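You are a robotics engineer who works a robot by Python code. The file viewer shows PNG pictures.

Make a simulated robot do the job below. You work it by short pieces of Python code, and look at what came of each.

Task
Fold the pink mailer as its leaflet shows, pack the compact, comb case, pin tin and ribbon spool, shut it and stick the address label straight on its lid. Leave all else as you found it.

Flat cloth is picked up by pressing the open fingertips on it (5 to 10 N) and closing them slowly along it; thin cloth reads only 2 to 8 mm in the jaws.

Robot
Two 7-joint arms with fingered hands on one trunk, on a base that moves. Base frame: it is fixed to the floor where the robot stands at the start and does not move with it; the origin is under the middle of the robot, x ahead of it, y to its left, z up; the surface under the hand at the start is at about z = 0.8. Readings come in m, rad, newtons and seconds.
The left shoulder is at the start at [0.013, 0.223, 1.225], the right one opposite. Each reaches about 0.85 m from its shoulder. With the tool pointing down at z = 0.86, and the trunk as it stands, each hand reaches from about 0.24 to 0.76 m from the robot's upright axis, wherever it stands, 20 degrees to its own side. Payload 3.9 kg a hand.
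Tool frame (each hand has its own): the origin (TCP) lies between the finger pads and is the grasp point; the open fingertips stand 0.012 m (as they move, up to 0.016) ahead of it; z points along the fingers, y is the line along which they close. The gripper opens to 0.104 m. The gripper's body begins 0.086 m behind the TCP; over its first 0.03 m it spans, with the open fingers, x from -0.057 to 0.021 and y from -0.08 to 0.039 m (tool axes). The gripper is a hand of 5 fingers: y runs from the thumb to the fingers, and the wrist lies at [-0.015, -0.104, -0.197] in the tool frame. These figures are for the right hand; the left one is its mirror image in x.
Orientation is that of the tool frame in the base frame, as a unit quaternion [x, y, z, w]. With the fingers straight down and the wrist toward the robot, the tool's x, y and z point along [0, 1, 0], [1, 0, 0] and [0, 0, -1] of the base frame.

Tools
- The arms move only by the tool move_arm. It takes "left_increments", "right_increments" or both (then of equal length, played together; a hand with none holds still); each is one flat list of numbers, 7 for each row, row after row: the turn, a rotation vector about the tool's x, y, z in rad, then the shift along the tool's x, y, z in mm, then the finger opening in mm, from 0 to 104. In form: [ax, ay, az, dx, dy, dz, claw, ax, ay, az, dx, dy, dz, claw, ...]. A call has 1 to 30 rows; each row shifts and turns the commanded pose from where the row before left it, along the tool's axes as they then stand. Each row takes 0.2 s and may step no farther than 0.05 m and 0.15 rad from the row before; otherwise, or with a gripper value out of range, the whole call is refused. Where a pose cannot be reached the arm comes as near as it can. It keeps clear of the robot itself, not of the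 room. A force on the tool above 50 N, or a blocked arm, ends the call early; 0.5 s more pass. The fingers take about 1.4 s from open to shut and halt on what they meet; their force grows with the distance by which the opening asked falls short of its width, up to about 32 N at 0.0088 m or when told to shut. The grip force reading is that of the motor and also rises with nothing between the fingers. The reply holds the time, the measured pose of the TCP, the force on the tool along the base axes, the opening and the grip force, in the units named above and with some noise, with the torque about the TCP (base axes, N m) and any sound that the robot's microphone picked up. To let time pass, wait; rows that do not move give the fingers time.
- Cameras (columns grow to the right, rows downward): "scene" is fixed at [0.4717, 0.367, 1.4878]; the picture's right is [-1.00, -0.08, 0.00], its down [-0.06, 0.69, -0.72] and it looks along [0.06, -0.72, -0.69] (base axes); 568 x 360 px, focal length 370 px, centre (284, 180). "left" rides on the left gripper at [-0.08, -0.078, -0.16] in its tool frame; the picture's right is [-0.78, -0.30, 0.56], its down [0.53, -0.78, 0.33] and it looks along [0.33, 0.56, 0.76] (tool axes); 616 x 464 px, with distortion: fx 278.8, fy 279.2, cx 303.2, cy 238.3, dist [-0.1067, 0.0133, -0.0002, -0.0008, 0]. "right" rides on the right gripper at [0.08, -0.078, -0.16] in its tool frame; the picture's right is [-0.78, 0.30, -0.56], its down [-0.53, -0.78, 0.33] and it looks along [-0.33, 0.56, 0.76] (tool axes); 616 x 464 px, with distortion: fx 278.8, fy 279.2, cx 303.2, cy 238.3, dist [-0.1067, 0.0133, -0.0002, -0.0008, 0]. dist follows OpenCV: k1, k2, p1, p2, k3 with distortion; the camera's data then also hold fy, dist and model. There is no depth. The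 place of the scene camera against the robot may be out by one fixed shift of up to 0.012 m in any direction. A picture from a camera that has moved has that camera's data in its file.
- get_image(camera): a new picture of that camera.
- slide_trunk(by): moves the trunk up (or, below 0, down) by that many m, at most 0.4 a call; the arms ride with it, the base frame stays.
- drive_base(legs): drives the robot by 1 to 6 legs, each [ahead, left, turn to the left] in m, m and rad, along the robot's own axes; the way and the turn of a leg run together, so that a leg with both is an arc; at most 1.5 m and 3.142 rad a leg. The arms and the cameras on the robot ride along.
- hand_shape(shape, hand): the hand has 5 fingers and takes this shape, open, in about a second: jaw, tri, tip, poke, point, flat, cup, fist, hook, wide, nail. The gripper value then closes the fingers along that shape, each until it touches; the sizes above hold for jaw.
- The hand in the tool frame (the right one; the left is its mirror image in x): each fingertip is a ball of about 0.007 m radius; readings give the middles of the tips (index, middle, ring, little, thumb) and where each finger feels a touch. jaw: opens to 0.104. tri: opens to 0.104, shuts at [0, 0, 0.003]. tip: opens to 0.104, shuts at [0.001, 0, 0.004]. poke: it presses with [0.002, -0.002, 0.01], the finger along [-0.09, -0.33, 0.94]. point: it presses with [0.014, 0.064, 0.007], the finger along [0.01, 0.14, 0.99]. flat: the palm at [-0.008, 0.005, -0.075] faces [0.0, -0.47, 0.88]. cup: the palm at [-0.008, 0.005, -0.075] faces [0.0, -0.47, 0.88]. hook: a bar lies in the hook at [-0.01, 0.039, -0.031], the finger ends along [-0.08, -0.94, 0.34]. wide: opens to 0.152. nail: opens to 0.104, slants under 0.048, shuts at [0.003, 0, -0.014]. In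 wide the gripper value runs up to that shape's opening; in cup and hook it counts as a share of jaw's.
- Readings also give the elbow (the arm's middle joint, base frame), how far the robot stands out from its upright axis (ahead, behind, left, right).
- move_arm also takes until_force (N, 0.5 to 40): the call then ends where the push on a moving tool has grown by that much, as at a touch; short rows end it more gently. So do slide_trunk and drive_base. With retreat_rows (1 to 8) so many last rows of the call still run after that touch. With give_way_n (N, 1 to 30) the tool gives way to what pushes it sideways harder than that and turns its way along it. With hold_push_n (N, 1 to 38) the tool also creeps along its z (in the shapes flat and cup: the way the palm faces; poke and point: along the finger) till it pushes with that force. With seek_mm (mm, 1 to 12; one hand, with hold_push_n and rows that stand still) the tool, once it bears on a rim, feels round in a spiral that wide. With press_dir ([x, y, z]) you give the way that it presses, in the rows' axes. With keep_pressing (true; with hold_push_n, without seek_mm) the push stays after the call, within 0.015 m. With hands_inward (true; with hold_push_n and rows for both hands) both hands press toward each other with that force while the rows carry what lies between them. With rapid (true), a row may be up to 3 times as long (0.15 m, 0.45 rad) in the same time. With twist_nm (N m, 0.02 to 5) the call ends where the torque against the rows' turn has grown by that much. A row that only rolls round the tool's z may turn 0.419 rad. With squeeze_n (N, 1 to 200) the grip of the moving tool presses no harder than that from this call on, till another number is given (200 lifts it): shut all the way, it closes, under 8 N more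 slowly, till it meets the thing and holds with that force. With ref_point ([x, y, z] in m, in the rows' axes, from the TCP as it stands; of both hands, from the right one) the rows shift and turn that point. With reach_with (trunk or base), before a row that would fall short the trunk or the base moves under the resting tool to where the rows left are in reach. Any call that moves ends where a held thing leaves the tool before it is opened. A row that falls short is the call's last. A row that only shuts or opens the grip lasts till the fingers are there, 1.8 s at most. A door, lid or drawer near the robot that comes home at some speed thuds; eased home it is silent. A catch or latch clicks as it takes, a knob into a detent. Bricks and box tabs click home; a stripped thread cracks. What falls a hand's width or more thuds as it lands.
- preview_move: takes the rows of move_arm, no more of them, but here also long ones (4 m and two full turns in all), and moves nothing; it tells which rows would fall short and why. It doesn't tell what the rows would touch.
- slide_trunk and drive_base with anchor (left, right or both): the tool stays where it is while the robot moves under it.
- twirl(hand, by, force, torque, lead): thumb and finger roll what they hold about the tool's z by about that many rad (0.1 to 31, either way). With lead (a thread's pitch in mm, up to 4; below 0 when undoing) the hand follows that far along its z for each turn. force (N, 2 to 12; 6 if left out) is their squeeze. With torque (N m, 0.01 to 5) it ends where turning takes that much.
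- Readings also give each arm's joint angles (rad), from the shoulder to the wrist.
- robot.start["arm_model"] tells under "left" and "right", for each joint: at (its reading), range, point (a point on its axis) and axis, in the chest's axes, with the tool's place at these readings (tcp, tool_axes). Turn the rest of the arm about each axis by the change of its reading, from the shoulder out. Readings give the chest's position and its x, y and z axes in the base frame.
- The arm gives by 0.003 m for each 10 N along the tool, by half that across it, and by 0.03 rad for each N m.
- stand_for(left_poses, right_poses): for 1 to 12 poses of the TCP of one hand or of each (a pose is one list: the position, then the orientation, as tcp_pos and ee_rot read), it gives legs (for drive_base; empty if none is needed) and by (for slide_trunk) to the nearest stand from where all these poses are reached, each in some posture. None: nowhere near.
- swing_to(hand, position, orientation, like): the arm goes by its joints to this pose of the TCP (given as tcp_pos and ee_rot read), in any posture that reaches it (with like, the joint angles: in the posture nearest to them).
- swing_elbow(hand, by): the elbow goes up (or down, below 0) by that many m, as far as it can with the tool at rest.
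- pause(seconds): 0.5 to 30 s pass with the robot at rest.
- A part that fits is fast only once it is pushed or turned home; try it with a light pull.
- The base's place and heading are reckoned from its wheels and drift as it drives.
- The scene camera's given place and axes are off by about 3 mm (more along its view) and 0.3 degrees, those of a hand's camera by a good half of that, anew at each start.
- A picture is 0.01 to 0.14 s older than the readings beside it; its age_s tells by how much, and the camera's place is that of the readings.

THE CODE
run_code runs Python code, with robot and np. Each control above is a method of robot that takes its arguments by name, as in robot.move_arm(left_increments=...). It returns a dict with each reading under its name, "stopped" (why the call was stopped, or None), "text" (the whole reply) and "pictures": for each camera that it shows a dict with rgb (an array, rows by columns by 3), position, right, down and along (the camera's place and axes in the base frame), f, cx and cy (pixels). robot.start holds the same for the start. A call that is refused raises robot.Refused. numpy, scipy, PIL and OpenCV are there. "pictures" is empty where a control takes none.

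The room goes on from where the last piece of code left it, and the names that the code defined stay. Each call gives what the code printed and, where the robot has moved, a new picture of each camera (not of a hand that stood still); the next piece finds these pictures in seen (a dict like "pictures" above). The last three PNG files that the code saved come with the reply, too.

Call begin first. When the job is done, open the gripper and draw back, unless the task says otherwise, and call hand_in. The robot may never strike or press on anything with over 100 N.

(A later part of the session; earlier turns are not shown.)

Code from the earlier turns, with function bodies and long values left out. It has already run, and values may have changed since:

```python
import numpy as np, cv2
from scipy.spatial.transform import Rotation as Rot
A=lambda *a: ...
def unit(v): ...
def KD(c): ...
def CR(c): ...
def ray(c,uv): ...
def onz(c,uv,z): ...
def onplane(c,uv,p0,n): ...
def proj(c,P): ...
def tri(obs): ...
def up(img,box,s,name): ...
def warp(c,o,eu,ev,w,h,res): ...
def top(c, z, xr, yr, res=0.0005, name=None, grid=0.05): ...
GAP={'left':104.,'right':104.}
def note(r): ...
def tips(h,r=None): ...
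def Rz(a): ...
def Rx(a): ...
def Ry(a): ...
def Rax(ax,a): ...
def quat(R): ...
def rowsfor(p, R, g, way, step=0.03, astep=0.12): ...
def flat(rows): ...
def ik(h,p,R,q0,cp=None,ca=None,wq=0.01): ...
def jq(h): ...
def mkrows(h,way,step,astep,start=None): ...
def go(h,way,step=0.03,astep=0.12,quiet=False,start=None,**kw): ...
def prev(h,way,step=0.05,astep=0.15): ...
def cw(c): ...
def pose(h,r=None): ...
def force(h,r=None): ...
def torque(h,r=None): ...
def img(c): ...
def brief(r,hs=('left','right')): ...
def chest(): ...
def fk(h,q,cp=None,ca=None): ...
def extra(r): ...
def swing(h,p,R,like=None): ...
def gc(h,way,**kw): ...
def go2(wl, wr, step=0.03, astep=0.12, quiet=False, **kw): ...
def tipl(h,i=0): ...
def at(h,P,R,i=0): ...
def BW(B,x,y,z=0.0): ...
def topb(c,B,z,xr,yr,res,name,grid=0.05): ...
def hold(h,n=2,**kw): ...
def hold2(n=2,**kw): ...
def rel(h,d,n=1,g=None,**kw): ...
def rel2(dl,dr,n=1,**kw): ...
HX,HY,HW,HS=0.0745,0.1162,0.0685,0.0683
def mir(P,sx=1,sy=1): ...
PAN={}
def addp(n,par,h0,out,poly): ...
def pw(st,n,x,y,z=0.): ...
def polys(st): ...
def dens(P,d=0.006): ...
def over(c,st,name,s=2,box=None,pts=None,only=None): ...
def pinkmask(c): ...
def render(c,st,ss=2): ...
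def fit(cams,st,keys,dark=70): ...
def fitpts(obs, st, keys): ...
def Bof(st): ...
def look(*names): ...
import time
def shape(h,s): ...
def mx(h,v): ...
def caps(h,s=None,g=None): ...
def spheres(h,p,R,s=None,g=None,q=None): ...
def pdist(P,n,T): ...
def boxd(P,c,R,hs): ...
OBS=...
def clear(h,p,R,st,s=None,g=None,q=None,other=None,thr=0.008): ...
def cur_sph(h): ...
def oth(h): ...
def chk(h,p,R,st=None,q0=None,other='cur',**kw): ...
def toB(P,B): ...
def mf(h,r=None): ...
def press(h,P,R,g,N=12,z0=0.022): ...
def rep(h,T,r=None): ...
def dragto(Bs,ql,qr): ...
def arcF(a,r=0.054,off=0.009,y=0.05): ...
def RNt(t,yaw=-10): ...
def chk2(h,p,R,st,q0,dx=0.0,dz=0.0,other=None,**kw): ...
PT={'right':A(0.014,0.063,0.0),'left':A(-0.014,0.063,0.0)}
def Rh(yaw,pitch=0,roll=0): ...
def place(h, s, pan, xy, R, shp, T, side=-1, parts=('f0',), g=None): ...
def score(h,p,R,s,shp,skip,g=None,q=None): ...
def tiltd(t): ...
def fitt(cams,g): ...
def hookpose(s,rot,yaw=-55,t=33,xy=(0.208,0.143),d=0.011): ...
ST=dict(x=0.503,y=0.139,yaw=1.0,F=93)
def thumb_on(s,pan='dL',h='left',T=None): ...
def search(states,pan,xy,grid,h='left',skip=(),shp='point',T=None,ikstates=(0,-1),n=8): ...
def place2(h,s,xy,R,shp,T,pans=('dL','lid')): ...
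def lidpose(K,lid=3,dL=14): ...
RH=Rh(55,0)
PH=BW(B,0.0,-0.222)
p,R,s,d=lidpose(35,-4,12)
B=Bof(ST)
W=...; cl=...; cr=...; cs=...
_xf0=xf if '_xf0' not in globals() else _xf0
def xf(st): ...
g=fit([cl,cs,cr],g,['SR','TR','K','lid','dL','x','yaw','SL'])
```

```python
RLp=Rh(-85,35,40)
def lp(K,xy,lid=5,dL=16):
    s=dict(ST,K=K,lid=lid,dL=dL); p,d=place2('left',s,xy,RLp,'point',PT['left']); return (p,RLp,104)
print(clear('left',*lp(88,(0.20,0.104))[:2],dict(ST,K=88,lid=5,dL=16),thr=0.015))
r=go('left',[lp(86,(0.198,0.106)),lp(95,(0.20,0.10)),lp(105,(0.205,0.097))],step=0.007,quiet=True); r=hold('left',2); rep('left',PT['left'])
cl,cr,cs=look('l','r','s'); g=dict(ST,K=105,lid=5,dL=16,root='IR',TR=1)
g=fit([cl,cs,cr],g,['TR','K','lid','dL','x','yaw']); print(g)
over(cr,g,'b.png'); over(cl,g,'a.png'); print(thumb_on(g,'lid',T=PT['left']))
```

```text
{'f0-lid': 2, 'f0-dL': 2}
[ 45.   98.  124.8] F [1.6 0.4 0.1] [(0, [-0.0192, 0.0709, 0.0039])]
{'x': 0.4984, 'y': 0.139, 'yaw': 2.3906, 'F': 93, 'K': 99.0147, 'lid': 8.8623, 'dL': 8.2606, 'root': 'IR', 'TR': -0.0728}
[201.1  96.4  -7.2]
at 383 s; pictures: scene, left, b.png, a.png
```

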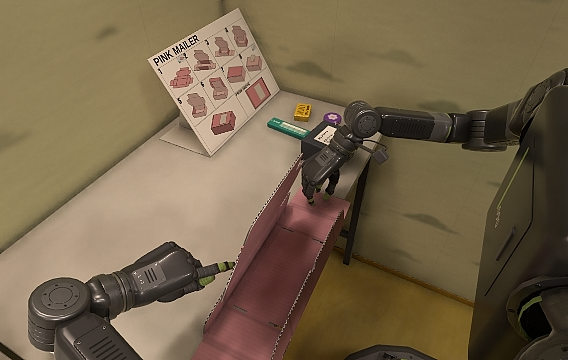

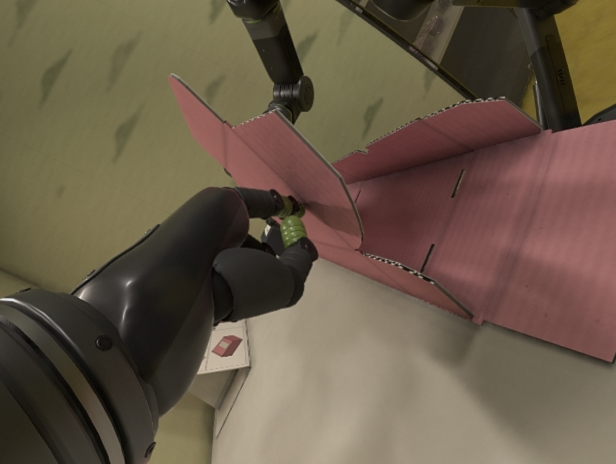

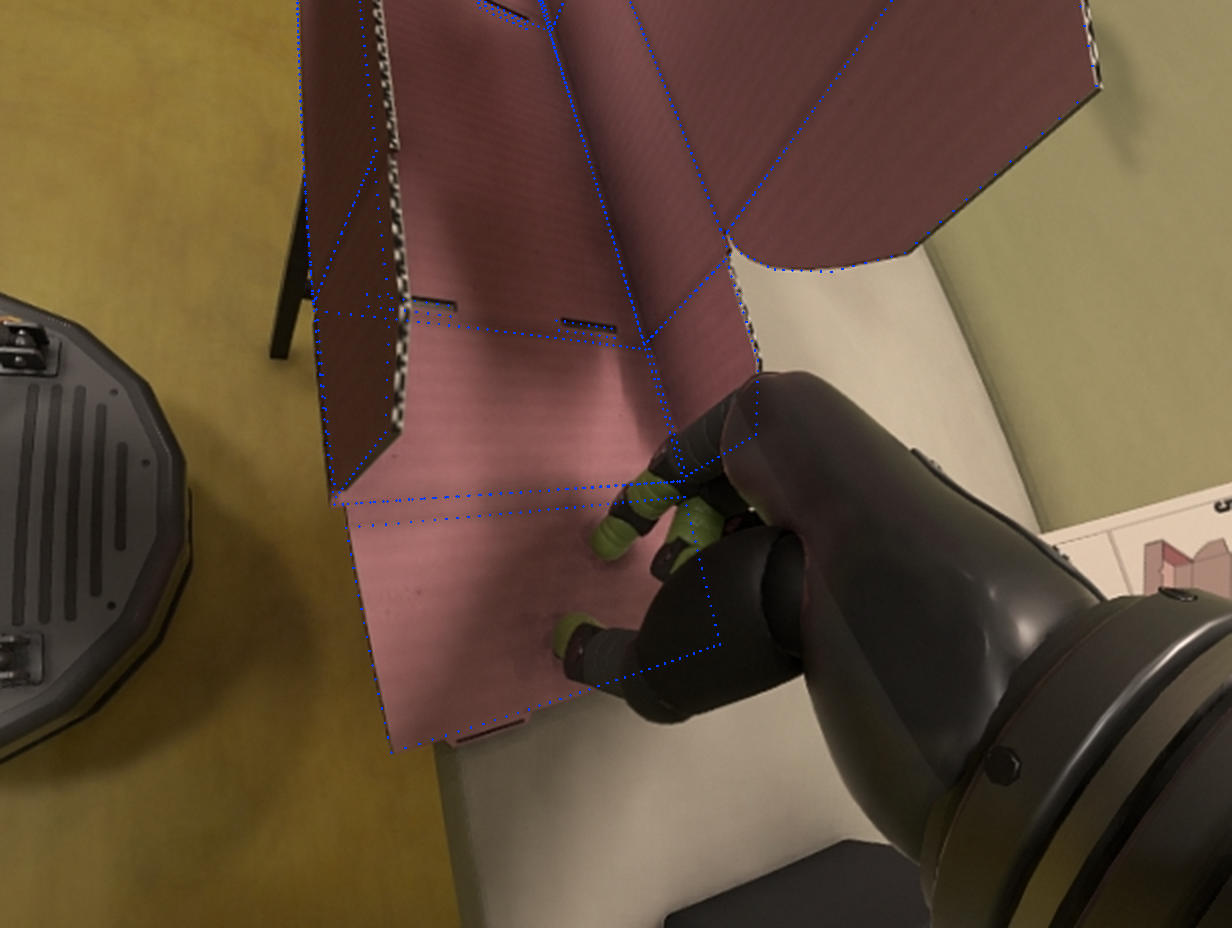

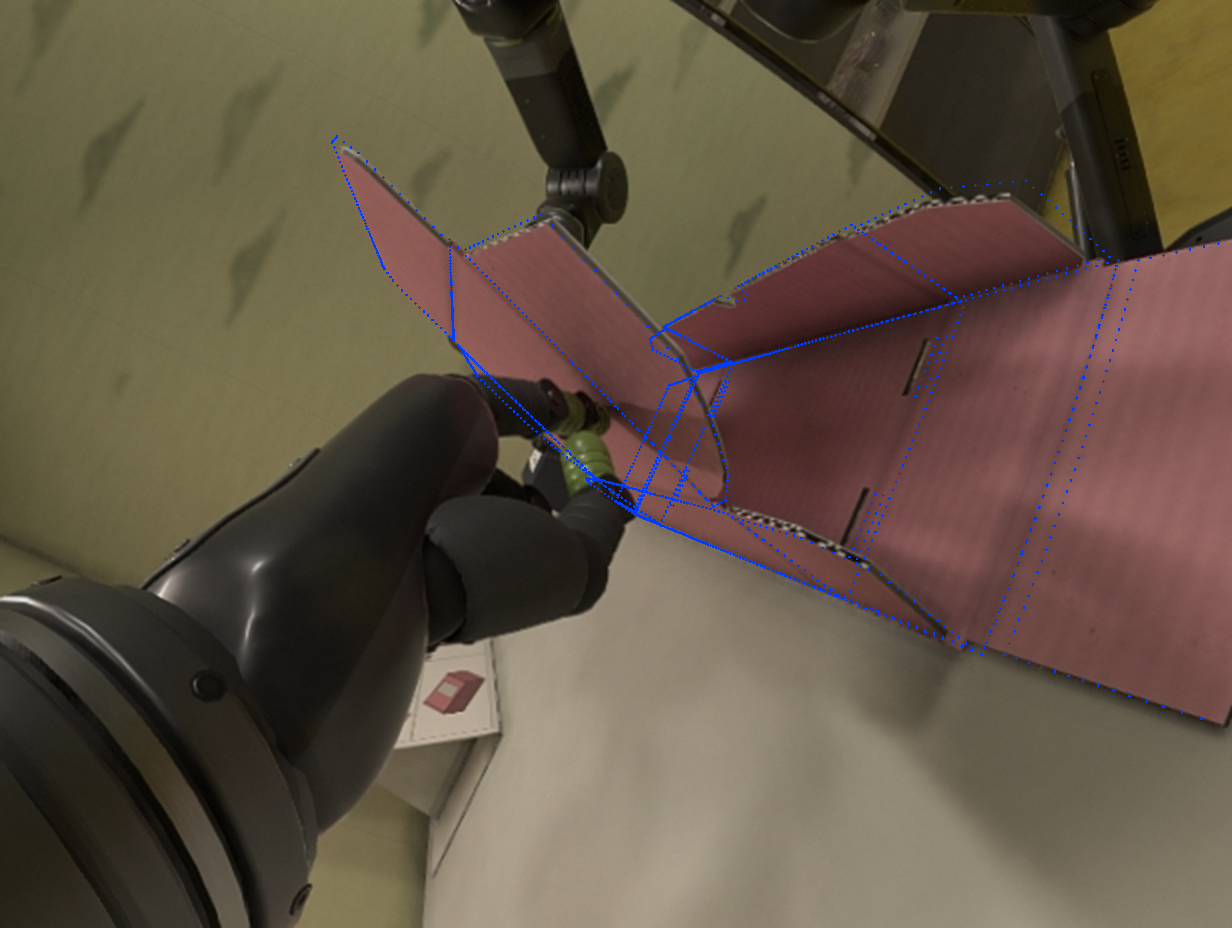

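```python
ST.update(x=0.497,y=0.139,yaw=2.8); B=Bof(ST)
print(clear('left',*lp(124,(0.20,0.092),10,9)[:2],dict(ST,K=124,lid=10,dL=9),thr=0.015),clear('right',*pose('right'),dict(ST,K=127,lid=10),thr=0.015))
r=go('left',[lp(K,(0.20,0.094),10,9) for K in (108,116,124)],step=0.009,quiet=True); r=hold('left',2); rep('left',PT['left'])
c1=look('l','r','s')
r=go('left',[lp(K,(0.20,0.094),l,9) for K,l in ((112,7),(100,4),(88,0),(76,0))],step=0.01,quiet=True); r=hold('left',3); rep('left',PT['left'])
g1=fit(c1,dict(ST,K=122,lid=10,dL=9),['K','lid','x','yaw']); print(g1)
cl,cr,cs=look('l','r','s'); g=fit([cl,cs,cr],dict(g1,K=88,lid=2),['K','lid','dL','x','yaw']); print(g)
over(cr,g,'b.png'); over(cl,g,'a.png'); over(c1[1],g1,'c.png')
```

```text
{'f0-lid': 1, 'f0-dL': 8} {'f0-TR': 10, 'f0-IR': 2, 'thumb-IR': 2, 'f0-table': 4, 'thumb-table': 4}
[  2.9  94.2 105.8] F [ 1.6 -0.2  0.8] [(0, [-0.0195, 0.0682, 0.0049])]
[114.5  94.4 118.2] F [0.2 0.  0.2] None
{'x': 0.4979, 'y': 0.139, 'yaw': 2.3697, 'F': 93, 'K': 124.0095, 'lid': 7.1829, 'dL': 9}
{'x': 0.4972, 'y': 0.139, 'yaw': 2.0667, 'F': 93, 'K': 85.9866, 'lid': 2.0754, 'dL': 8.0309}
at 391 s; pictures: scene, right, left, b.png, a.png, c.png
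```

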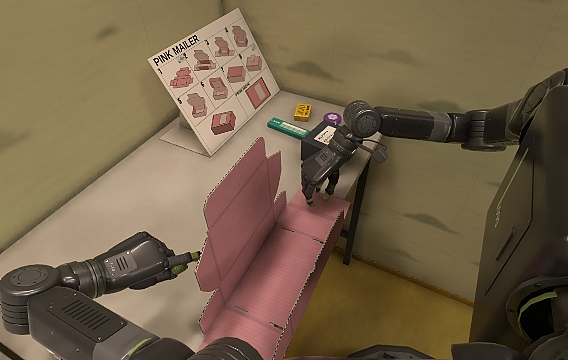

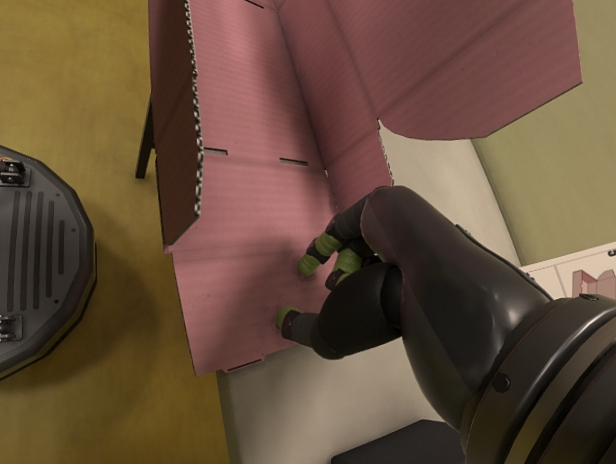

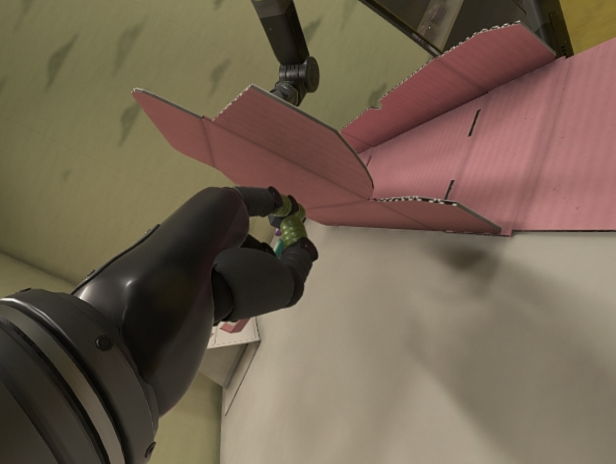

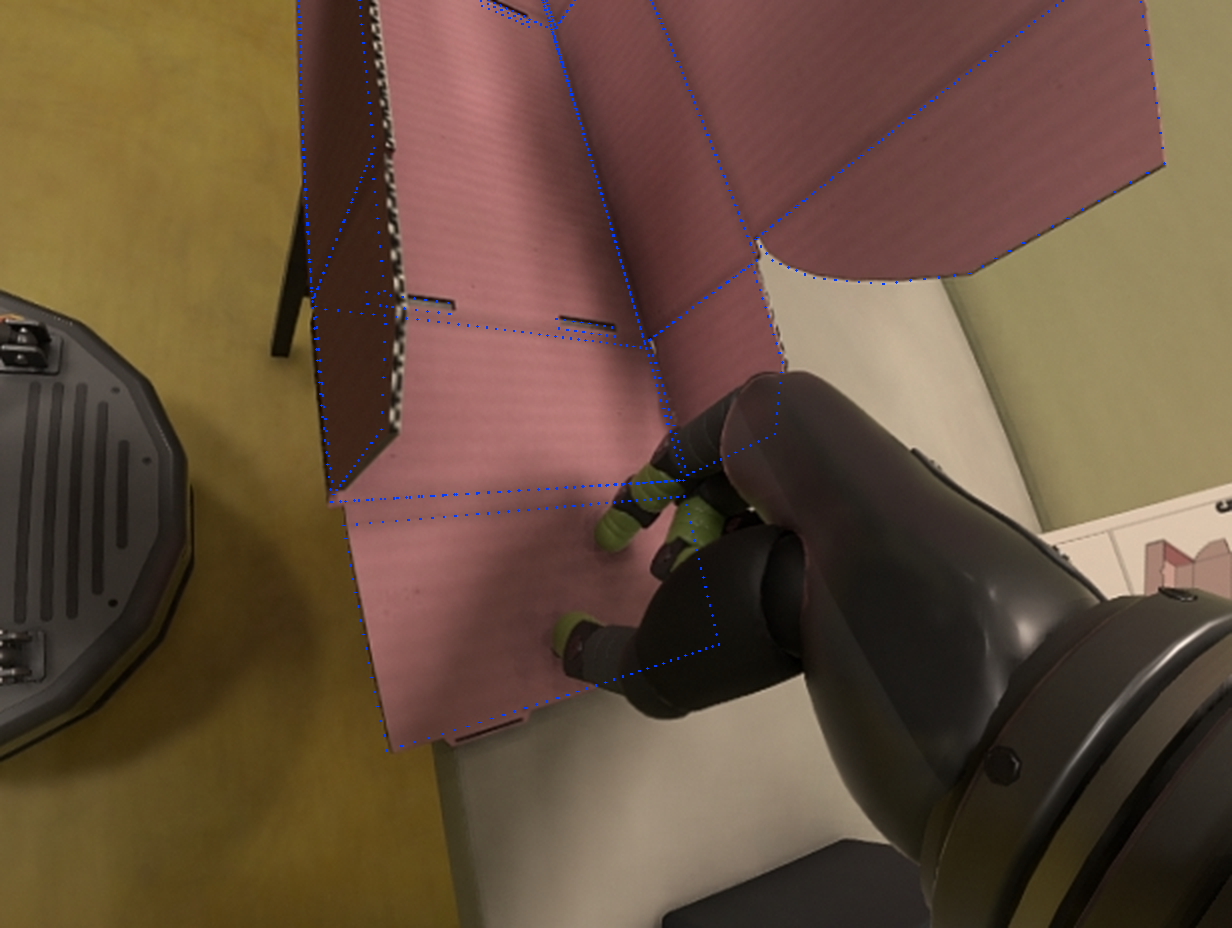

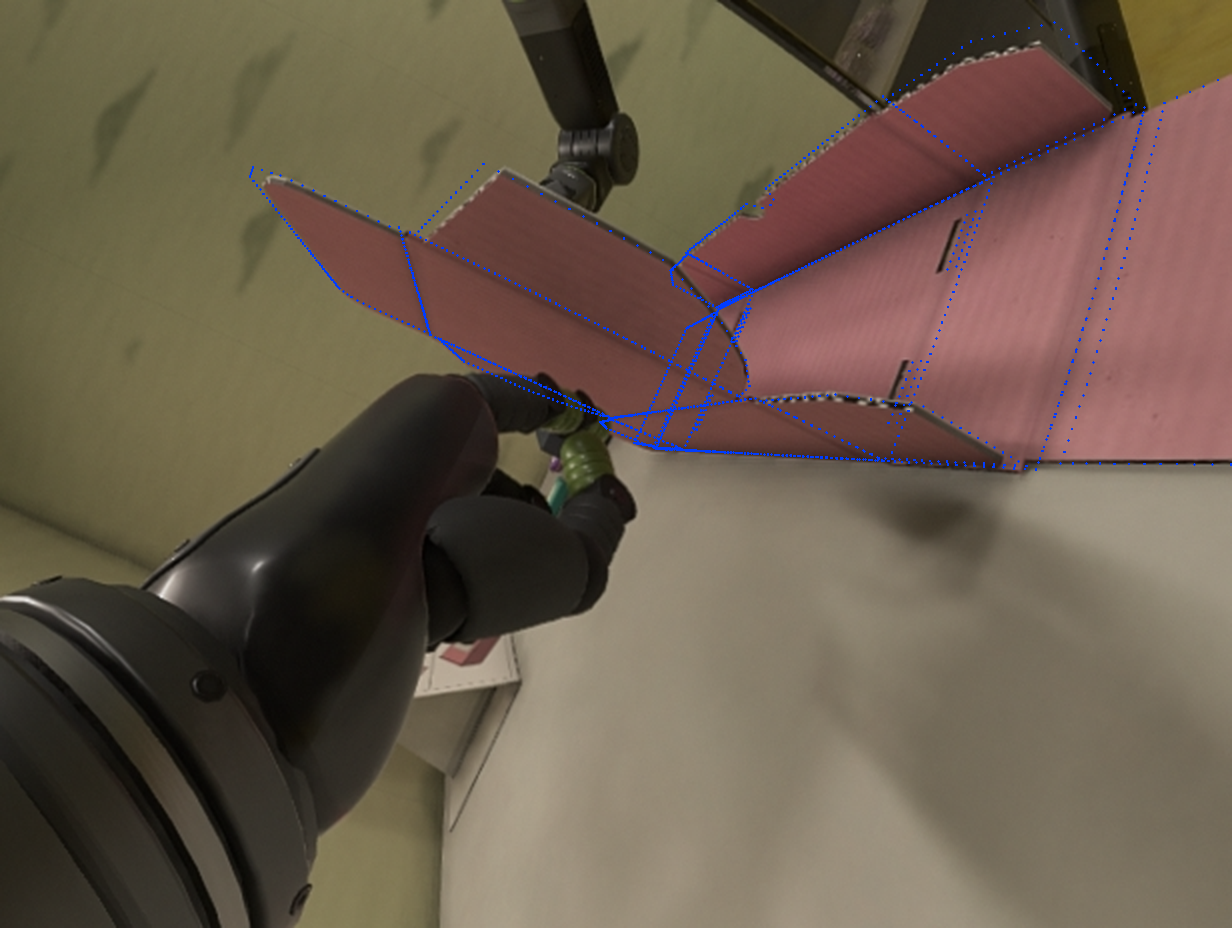

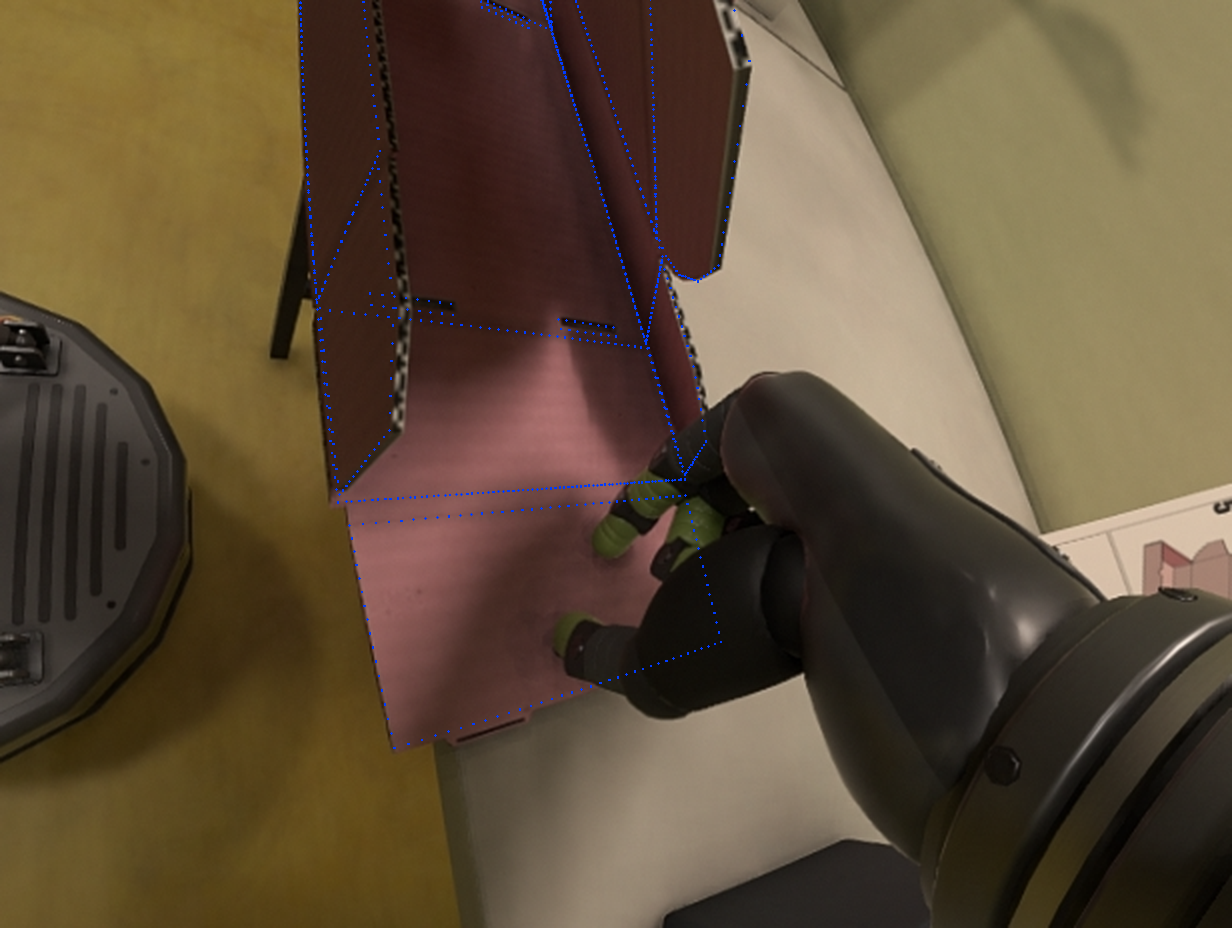

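```python
ST.update(x=0.4975,y=0.140,yaw=2.4); B=Bof(ST)
r=go('left',[lp(K,(0.20,0.094),l,9) for K,l in ((88,2),(100,5),(112,8),(121,9),(127,9))],step=0.012,quiet=True); r=hold('left',2); rep('left',PT['left'])
r=go('left',[lp(K,(0.20,0.094),l,9) for K,l in ((115,7),(104,4),(94,2),(86,1),(76,0))],step=0.008,quiet=True); r=hold('left',3); rep('left',PT['left'])
cl,cr,cs=look('l','r','s'); g=fit([cl,cs,cr],dict(ST,K=88,lid=2,dL=8),['K','lid','dL','x','y','yaw']); print(g)
over(cr,g,'b.png')
```

```text
[ -0.2  93.  102.6] F [ 1.5 -0.2  0.7] [(0, [-0.0187, 0.0678, 0.0054])]
[114.9  94.  118.8] F [ 0.3 -0.2  0. ] None
{'x': 0.4964, 'y': 0.138, 'yaw': 2.3381, 'F': 93, 'K': 93.0289, 'lid': 4.8104, 'dL': 11.3573}
at 400 s; pictures: scene, left, b.png
```

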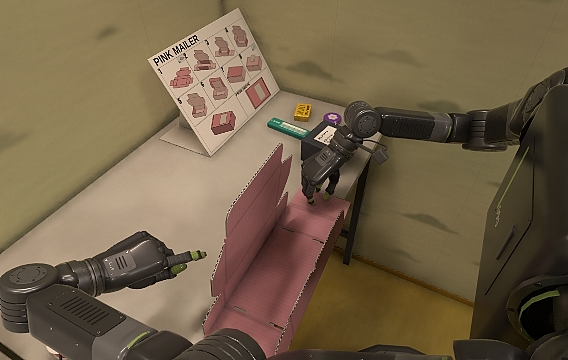

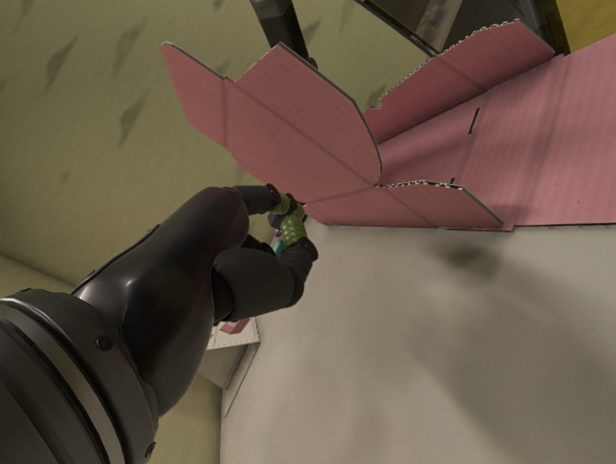

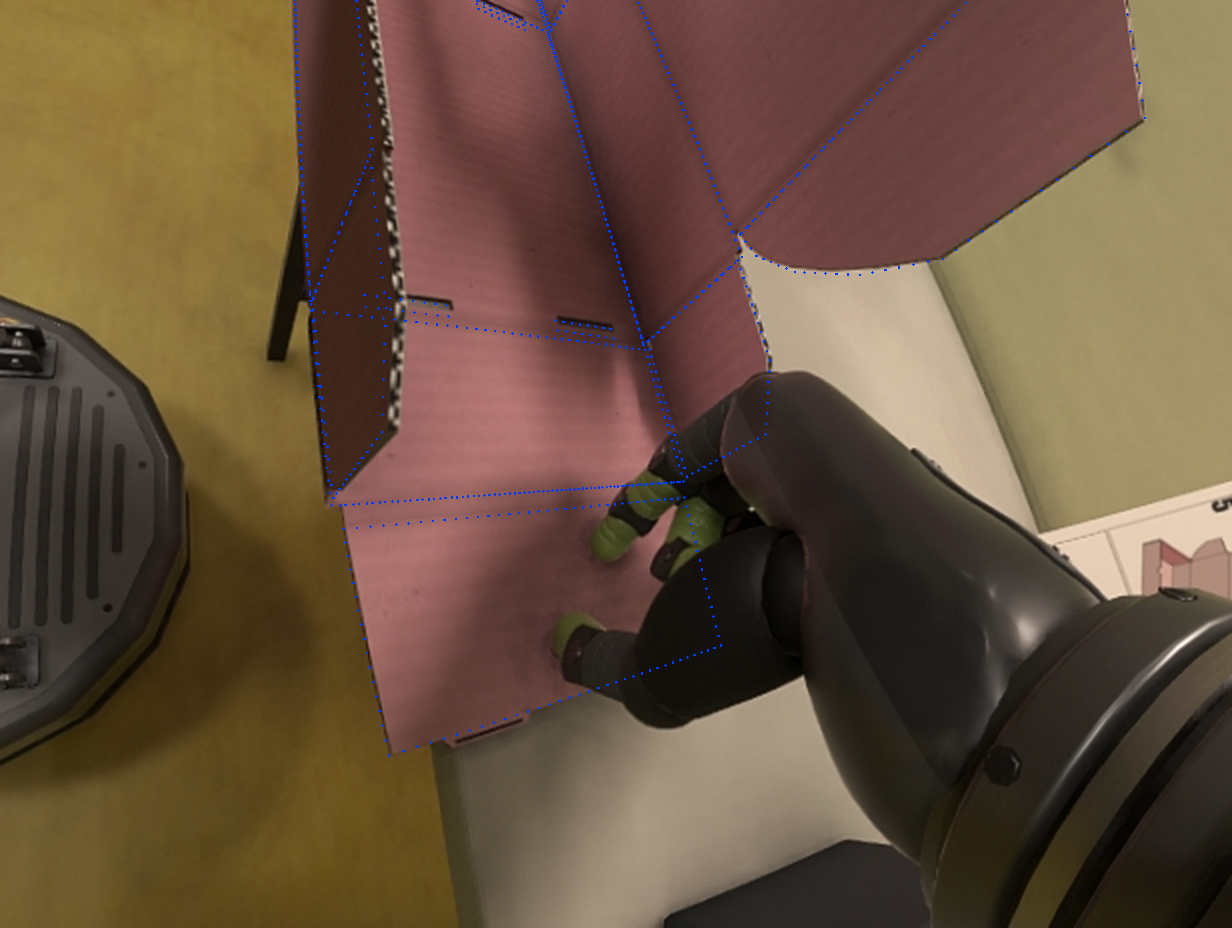

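```python
ST.update(x=0.4968,y=0.139,yaw=2.35,K=93,lid=4.8,dL=11); B=Bof(ST)
RI=Rh(-40,40,10)
def ip(K,lid,dL,off=0.0,xy=(0.235,0.145)):
    s=dict(ST,K=K,lid=lid,dL=dL); return (pw(s,'dL',xy[0],xy[1],0.007+off)-RI@PT['left'],RI,104),s
q=jq('left')
for a in ((93,4.8,11,0.02),(93,4.8,11,0),(80,0,0,0),(66,-3,-10,0)):
    w,s=ip(*a); q=chk('left',w[0],w[1],s,q,thr=0.012)
w,s=ip(93,4.8,11,0.025)
p,R=pose('left'); t0=p+R@PT['left']; t1=t0+A(0,0.12,0.02); t2=w[0]+RI@PT['left']
r=go('left',[(t1-R@PT['left'],R,104),(A(t2[0],t1[1],t2[2])-RI@PT['left'],RI,104),w],step=0.02)
```

```text
p [0.497 0.327 0.919] ik 0.0mm 0.0deg [ 0.02 -0.07  0.52  2.21  1.2  -1.54 -1.07] el [0.14 0.34 0.85] {}
  p [0.516 0.332 0.921] ik 0.0mm 0.0deg [ 0.07 -0.05  0.5   2.15  1.18 -1.53 -1.06] el [0.16 0.35 0.86] {'f0-dL': -1}
  p [0.567 0.336 0.923] ik 0.0mm 0.0deg [ 0.21 -0.01  0.46  1.99  1.13 -1.5  -1.07] el [0.2  0.36 0.86] {'f0-dL': -1}
  p [0.616 0.339 0.908] ik 0.0mm 0.0deg [ 0.31  0.    0.43  1.8   1.1  -1.44 -1.15] el [0.23 0.37 0.87] {'f0-dL': 0}
t=401.7 stop=None
  l p=[0.6534 0.344  0.9106] F=[ 0.2 -0.5 -0.5] T=[0.01 0.04 0.  ] gap=95.6 gf=0.0 el=[0.43 0.45 1.09]
    err mm [161.5  17.8  -7.3] deg 71.5 q [ 1.27  0.31 -0.63  0.21  1.74 -2.   -2.37]
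    > left hand out of reach, approached as far as the arm can: row 5 (row 5: joint 6 at its end (1 is at the shoulder); short by 0.018 m and 0.0 rad)
    > right_still pressing with: 30
    > right_touch: [[0.0026, 0.0211, 0.0124], -, -, -, [0.0038, -0.0226, 0.0122]]
at 402 s; pictures: scene, right, left
```

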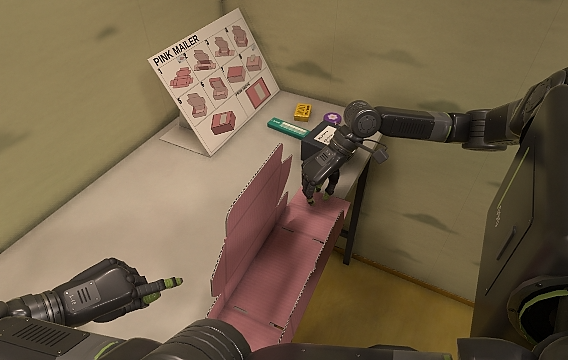

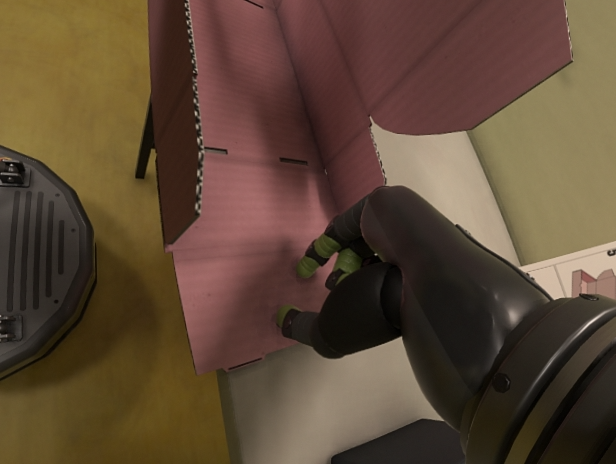

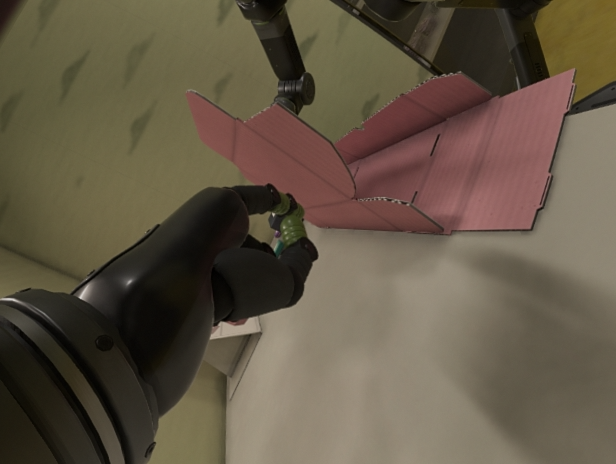

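```python
lib8 = r'''
def pathchk(h,way,st,start=None,thr=0.006,skip=(),ikc=True,step=0.02,other='cur',shp=None):
    p,R=start if start is not None else pose(h); g=GAP[h]; worst={}; q=jq(h); emax=0; o=cur_sph(oth(h)) if isinstance(other,str) else other
    for iw,w in enumerate(way):
        w=list(w)+[None]*(3-len(w)); p1=p if w[0] is None else A(w[0]); R1=R if w[1] is None else w[1]; g=g if w[2] is None else w[2]
        rv=Rot.from_matrix(R.T@R1).as_rotvec(); n=max(1,int(np.ceil(max(np.linalg.norm(p1-p)/step,np.linalg.norm(rv)/0.15))))
        for i in range(1,n+1):
            pp=p+(p1-p)*i/n; RR=R@Rot.from_rotvec(rv*i/n).as_matrix()
            if ikc: q,e,ea=ik(h,pp,RR,q); emax=max(emax,e+ea*0.1)
            for k,v in clear(h,pp,RR,st,s=shp,g=g,q=q if ikc else None,other=o,thr=thr).items():
                if not any(s in k for s in skip) and v<worst.get(k,(99,))[0]: worst[k]=(v,iw)
        p,R=p1,R1
    print('   path',h,'ikerr %.0f'%(emax*1000),'q',q.round(2),worst); return worst,emax
def sgo(h,way,st=None,skip=(),lim=2,**kw):
    w,e=pathchk(h,way,ST if st is None else st,skip=skip)
    if e>0.004 or any(v[0]<lim for v in w.values()): raise Exception('path not clear')
    r=go(h,way,**kw)
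    if 'out of reach' in r['text']: extra(r); raise Exception('short')
    return r
'''
open('lib8.py','w').write(lib8); exec(lib8)
print(clear('left',*pose('left'),ST,q=jq('left'),thr=0.03))
p,R=pose('left'); t0=p+R@PT['left']; print(t0,t2)
Rm=Rh(-60,38,25)
W=[(A(0.585,0.375,0.965)-Rm@PT['left'],Rm,104),(A(0.535,0.355,0.96)-RI@PT['left'],RI,104),w]
r=sgo('left',W,step=0.02,skip=('rack',))
```

```text
{'forearm-rack': 4, 'wrist-rack': 7}
[0.6049 0.3076 0.9329] [0.5109 0.2779 0.9563]
   path left ikerr 0 q [-0.25  0.79  0.05  2.22  1.51 -0.59 -0.85] {}
t=405.5 stop=None
  l p=[0.4931 0.3274 0.9185] F=[-0.6  0.5 -0.4] T=[-0.03 -0.01 -0.03] gap=95.6 gf=0.1 el=[0.11 0.64 1.02]
    err mm [1.3 1.2 0.6] deg 0.4 q [-0.22  1.09 -0.15  2.22  1.65 -0.28 -0.84]
    > right_still pressing with: 30
    > right_touch: [[0.0031, 0.02, 0.0128], -, -, -, [0.0038, -0.0226, 0.0114]]
at 406 s; pictures: scene, left
```

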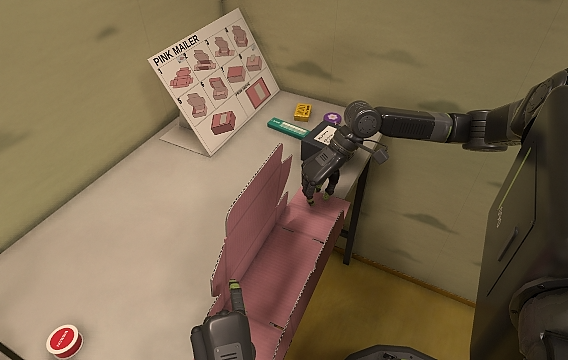

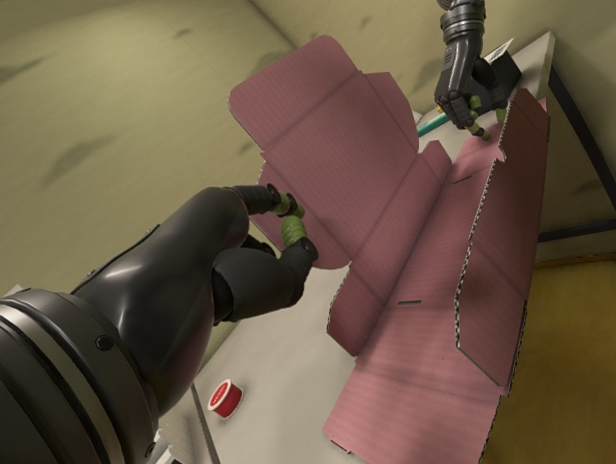

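```python
r=go('left',[ip(93,4.8,11)[0],ip(86,1,3)[0],ip(76,-2,-6)[0]],step=0.01,quiet=True); r=hold('left',2); rep('left',PT['left'])
c1=look('l','r','s')
r=go('left',[ip(84,0,0)[0],ip(93,4.8,11,0.01)[0]],step=0.01,quiet=True); r=hold('left',3); rep('left',PT['left'])
g1=fit(c1,dict(ST,K=76,lid=-2,dL=-6),['K','lid','dL','x','yaw']); print(g1)
cl,cr,cs=look('l','r','s'); g=fit([cl,cs,cr],dict(ST,K=88,lid=2,dL=5),['K','lid','dL','x','y','yaw']); print(g)
over(cr,g,'b.png'); over(cl,g,'a.png')
```

```text
[113.5 144.8 156.7] F [-0.3 -0.1  0.2] None
[ 34.8 141.  157. ] F [-0.2 -0.1  0.2] None
{'x': 0.497, 'y': 0.139, 'yaw': 2.0647, 'F': 93, 'K': 73.2912, 'lid': -2.8698, 'dL': 6.801}
{'x': 0.4989, 'y': 0.1388, 'yaw': 1.818, 'F': 93, 'K': 84.674, 'lid': -6.4545, 'dL': 16.0091}
at 412 s; pictures: scene, left, b.png, a.png
```

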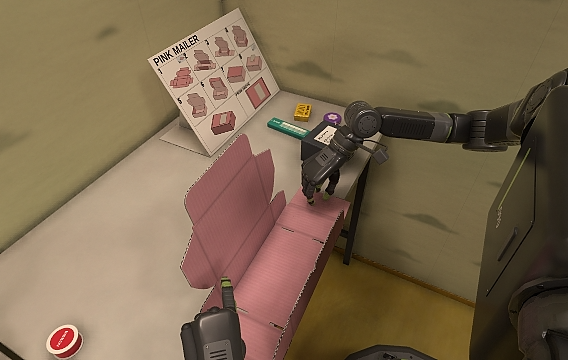

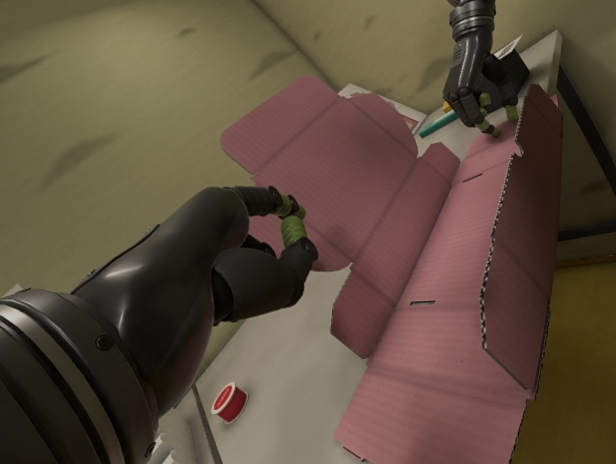

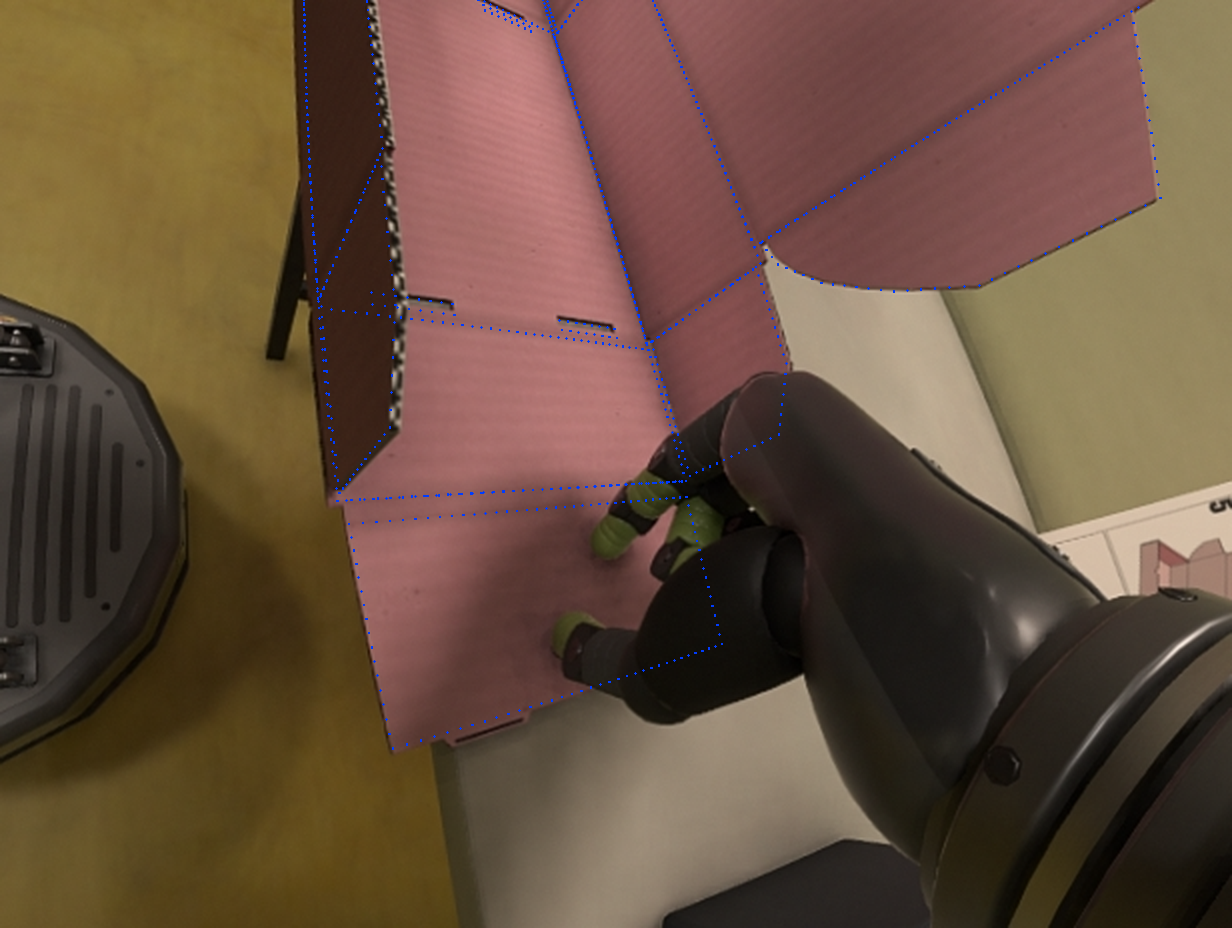

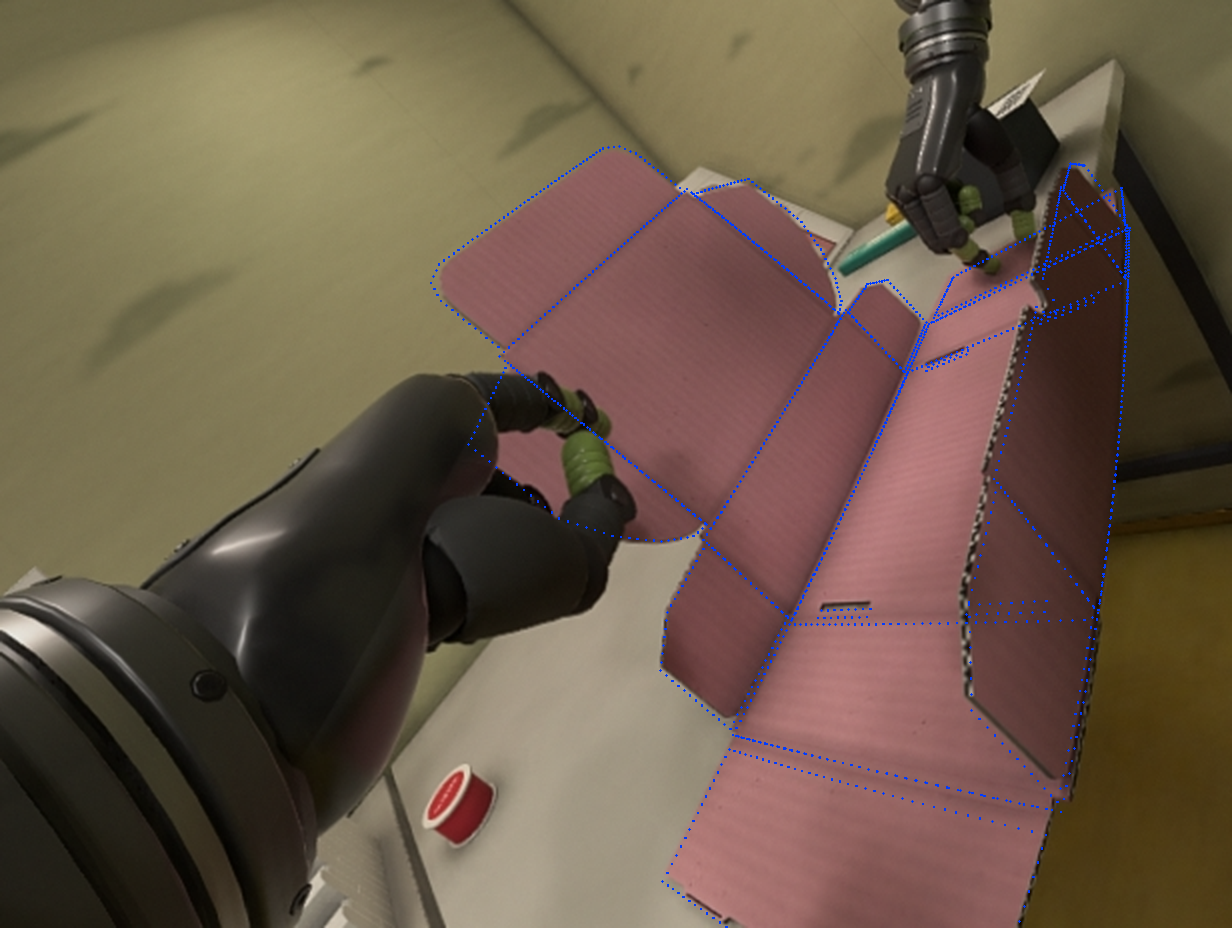

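```python
lib9 = r'''
import itertools
def plan(h,seq,grid,T,shp=None,skip=(),other='cur',g=None,cap=16,w=0.05,doik=True):
    # seq: list of (state, tip point); picks an orientation for each, smooth and clear
    o=cur_sph(oth(h)) if isinstance(other,str) else other
    Rs=[Rh(*y) for y in grid]; G=A(grid); C=np.zeros((len(seq),len(grid))); K={}
    for j,R in enumerate(Rs):
        P0,r0,N=spheres(h,np.zeros(3),R,shp,g); N=np.array(N)
        for i,(s,P) in enumerate(seq):
            if j==0: K[i]=xf(s)
            Q=P0+P-R@T; m=np.full(len(Q),9.)
            for n in PAN:
                d=pdist(Q,n,K[i])-r0
                for sk in skip:
                    a,b=sk.split('-')
                    if b==n: d=np.where(N==a,np.maximum(d,0)*0+np.where(d<-0.003,d,9),d)
                m=np.minimum(m,d)
            for k,ob in OBS.items(): m=np.minimum(m,boxd(Q,*ob)-r0)
            if o is not None: m=np.minimum(m,(np.linalg.norm(Q[::2,None]-o[0][None,::2],axis=2)-o[1][None,::2]).min(1).repeat(2)[:len(Q)]-r0-0.012)
            C[i,j]=max(0,cap-m.min()*1000)**2/8
    D=np.linalg.norm(G[:,None]-G[None],axis=2); D=w*D**2/10
    for it in range(12):
        V=C[0].copy(); bp=[]
        for i in range(1,len(seq)):
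            M=V[:,None]+D; bp.append(M.argmin(0)); V=M.min(0)+C[i]
        js=[int(V.argmin())]
        for b in bp[::-1]: js.append(int(b[js[-1]]))
        js=js[::-1]; bad=False; q=jq(h); qs=[]
        if doik:
            for i,j in enumerate(js):
                q2,e,ea=ik(h,seq[i][1]-Rs[j]@T,Rs[j],q); qs.append(q2)
                if e+0.1*ea>0.002 or q2[3]<0.5 or abs(q2[5])>1.93: C[i,(D[j]<w*16)]+=200; bad=True
                else: q=q2
        if not bad: break
    W=[]
    for i,j in enumerate(js):
        p=seq[i][1]-Rs[j]@T; W.append((p,Rs[j],GAP[h] if g is None else g))
        print(i,grid[j],p.round(3),qs[i].round(1) if doik else '',clear(h,p,Rs[j],seq[i][0],s=shp,g=g,other=o,thr=0.012))
    return W
def earpt(s,name,phi,r=0.05,z=0.042,off=0.0098):
    s=dict(s); s[name]=phi; sx=-1 if name[1]=='F' else 1; sy=1 if name[2]=='L' else -1
    return s,pw(s,name,sx*(HX+z),sy*(0.1135+r),-off)
'''
open('lib9.py','w').write(lib9); exec(lib9)
ST.update(x=0.4972,y=0.139,yaw=2.1,K=83,lid=-3.5,dL=11,F=94); B=Bof(ST)
r=sgo('left',[(A(0.44,0.36,0.93)-RI@PT['left'],RI,104)],quiet=True)
r=rel('right',(0,0,0.03),2)
RH=Rh(60,0); PH=BW(B,-0.005,-0.045)
r=sgo('right',[(BW(B,0.0,-0.2,0.06),RH,24),(PH+A(0,0,0.05),RH,24)],quiet=True)
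press('right',PH,RH,24,22)
grid=list(itertools.product((-95,-80,-65,-50,-35,-20),(-10,5,20),(-15,0,15,30)))
seq=[earpt(ST,'eFL',a) for a in (-12,0,25,50,75,100,126)]; seq[0]=(ST,seq[0][1])
t=time.time(); WF=plan('left',seq,grid,PT['left'],skip=('f0-eFL',)); print(time.time()-t)
```

```text
path left ikerr 0 q [-0.68  0.76  0.42  2.17  2.05 -0.7  -1.41] {}
   path right ikerr 0 q [ 0.51  0.46 -0.7   2.05  0.8  -1.4  -0.09] {}
t=421.2 stop=None
  r p=[0.4967 0.0947 0.8153] F=[-2.3 -2.  23.2] T=[-0.37  0.37 -0.07] gap=20.2 gf=0.0 el=[ 0.27 -0.22  0.92]
    [[0.0031, 0.0214, 0.0135], None, None, None, [0.0039, -0.0239, 0.0132]]
0 (-95, -10, 0) [0.419 0.356 0.856] [ 0.3  0.8 -0.4  2.1  1.3 -1.7 -0.9] {}
1 (-95, -10, 0) [0.429 0.36  0.856] [ 0.4  0.8 -0.4  2.1  1.3 -1.7 -0.9] {'f0-eFL': 2}
2 (-95, -10, 0) [0.451 0.36  0.854] [ 0.4  0.8 -0.4  2.   1.3 -1.7 -0.9] {'f0-eFL': 2}
3 (-95, -10, 0) [0.471 0.351 0.853] [ 0.5  0.7 -0.4  1.9  1.3 -1.7 -0.9] {'f0-eFL': 2}
4 (-95, -10, 0) [0.486 0.334 0.852] [ 0.5  0.6 -0.5  1.9  1.3 -1.7 -0.9] {'f0-eFL': 2}
5 (-95, -10, 0) [0.492 0.313 0.851] [ 0.6  0.6 -0.5  1.9  1.2 -1.7 -0.9] {'f0-eFL': 2}
6 (-95, -10, 0) [0.488 0.291 0.852] [ 0.6  0.6 -0.5  1.9  1.2 -1.7 -0.9] {'f0-eFL': 2}
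6.906942367553711
at 421 s; pictures: scene, right, left
```

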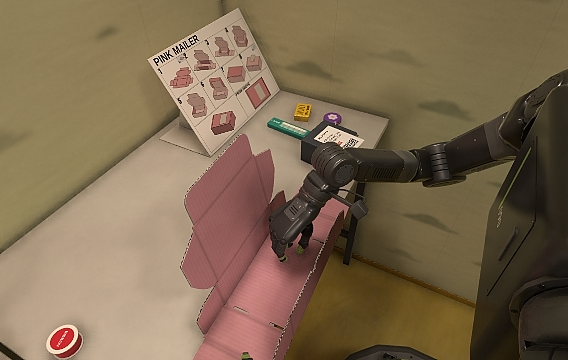

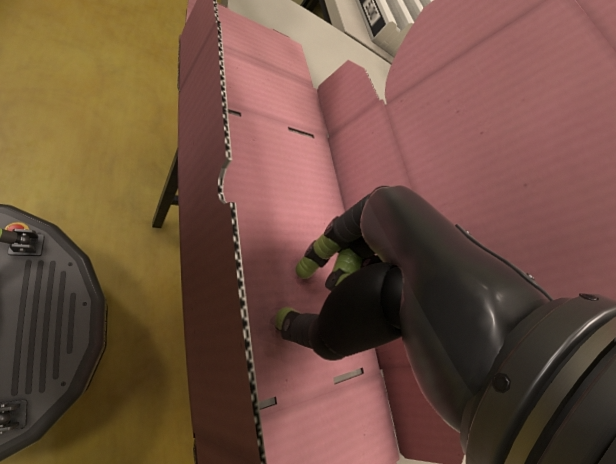

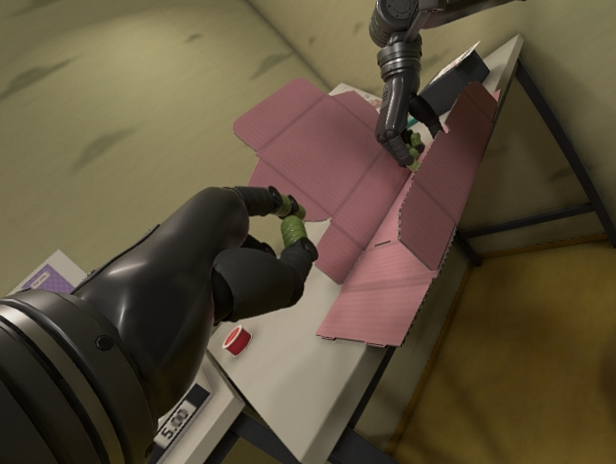

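```python
cl,cr,cs=look('l','r','s'); g=fit([cl,cs,cr],ST,['x','y','yaw','F','K','lid']); print(g)
RE=Rh(-85,0,0)
def ew(name,a,R,h='left',**kw): return (earpt(ST,name,a,**kw)[1]-R@PT[h],R,104)
w0=ew('eFL',-16,RE)
r=sgo('left',[(w0[0]+A(0,0.02,0.07),RE,104),w0],quiet=True)
r=go('left',[ew('eFL',a,RE) for a in (0,15,30,45,60)],step=0.008,quiet=True); r=hold('left',2); rep('left',PT['left'])
cl,cr=look('l','r'); over(cl,dict(ST,eFL=60),'a.png')
```

```text
{'x': 0.4965, 'y': 0.1382, 'yaw': 2.5351, 'F': 101.0025, 'K': 81.9479, 'lid': -3.756, 'dL': 11}
   path left ikerr 0 q [-1.08  2.04  0.47  2.15  2.12 -0.42 -1.12] {}
[-36.1 149.6  40.1] F [-4.4  4.6  1.8] [(0, [-0.0095, 0.0686, 0.0044])]
at 427 s; pictures: scene, right, left, a.png
```

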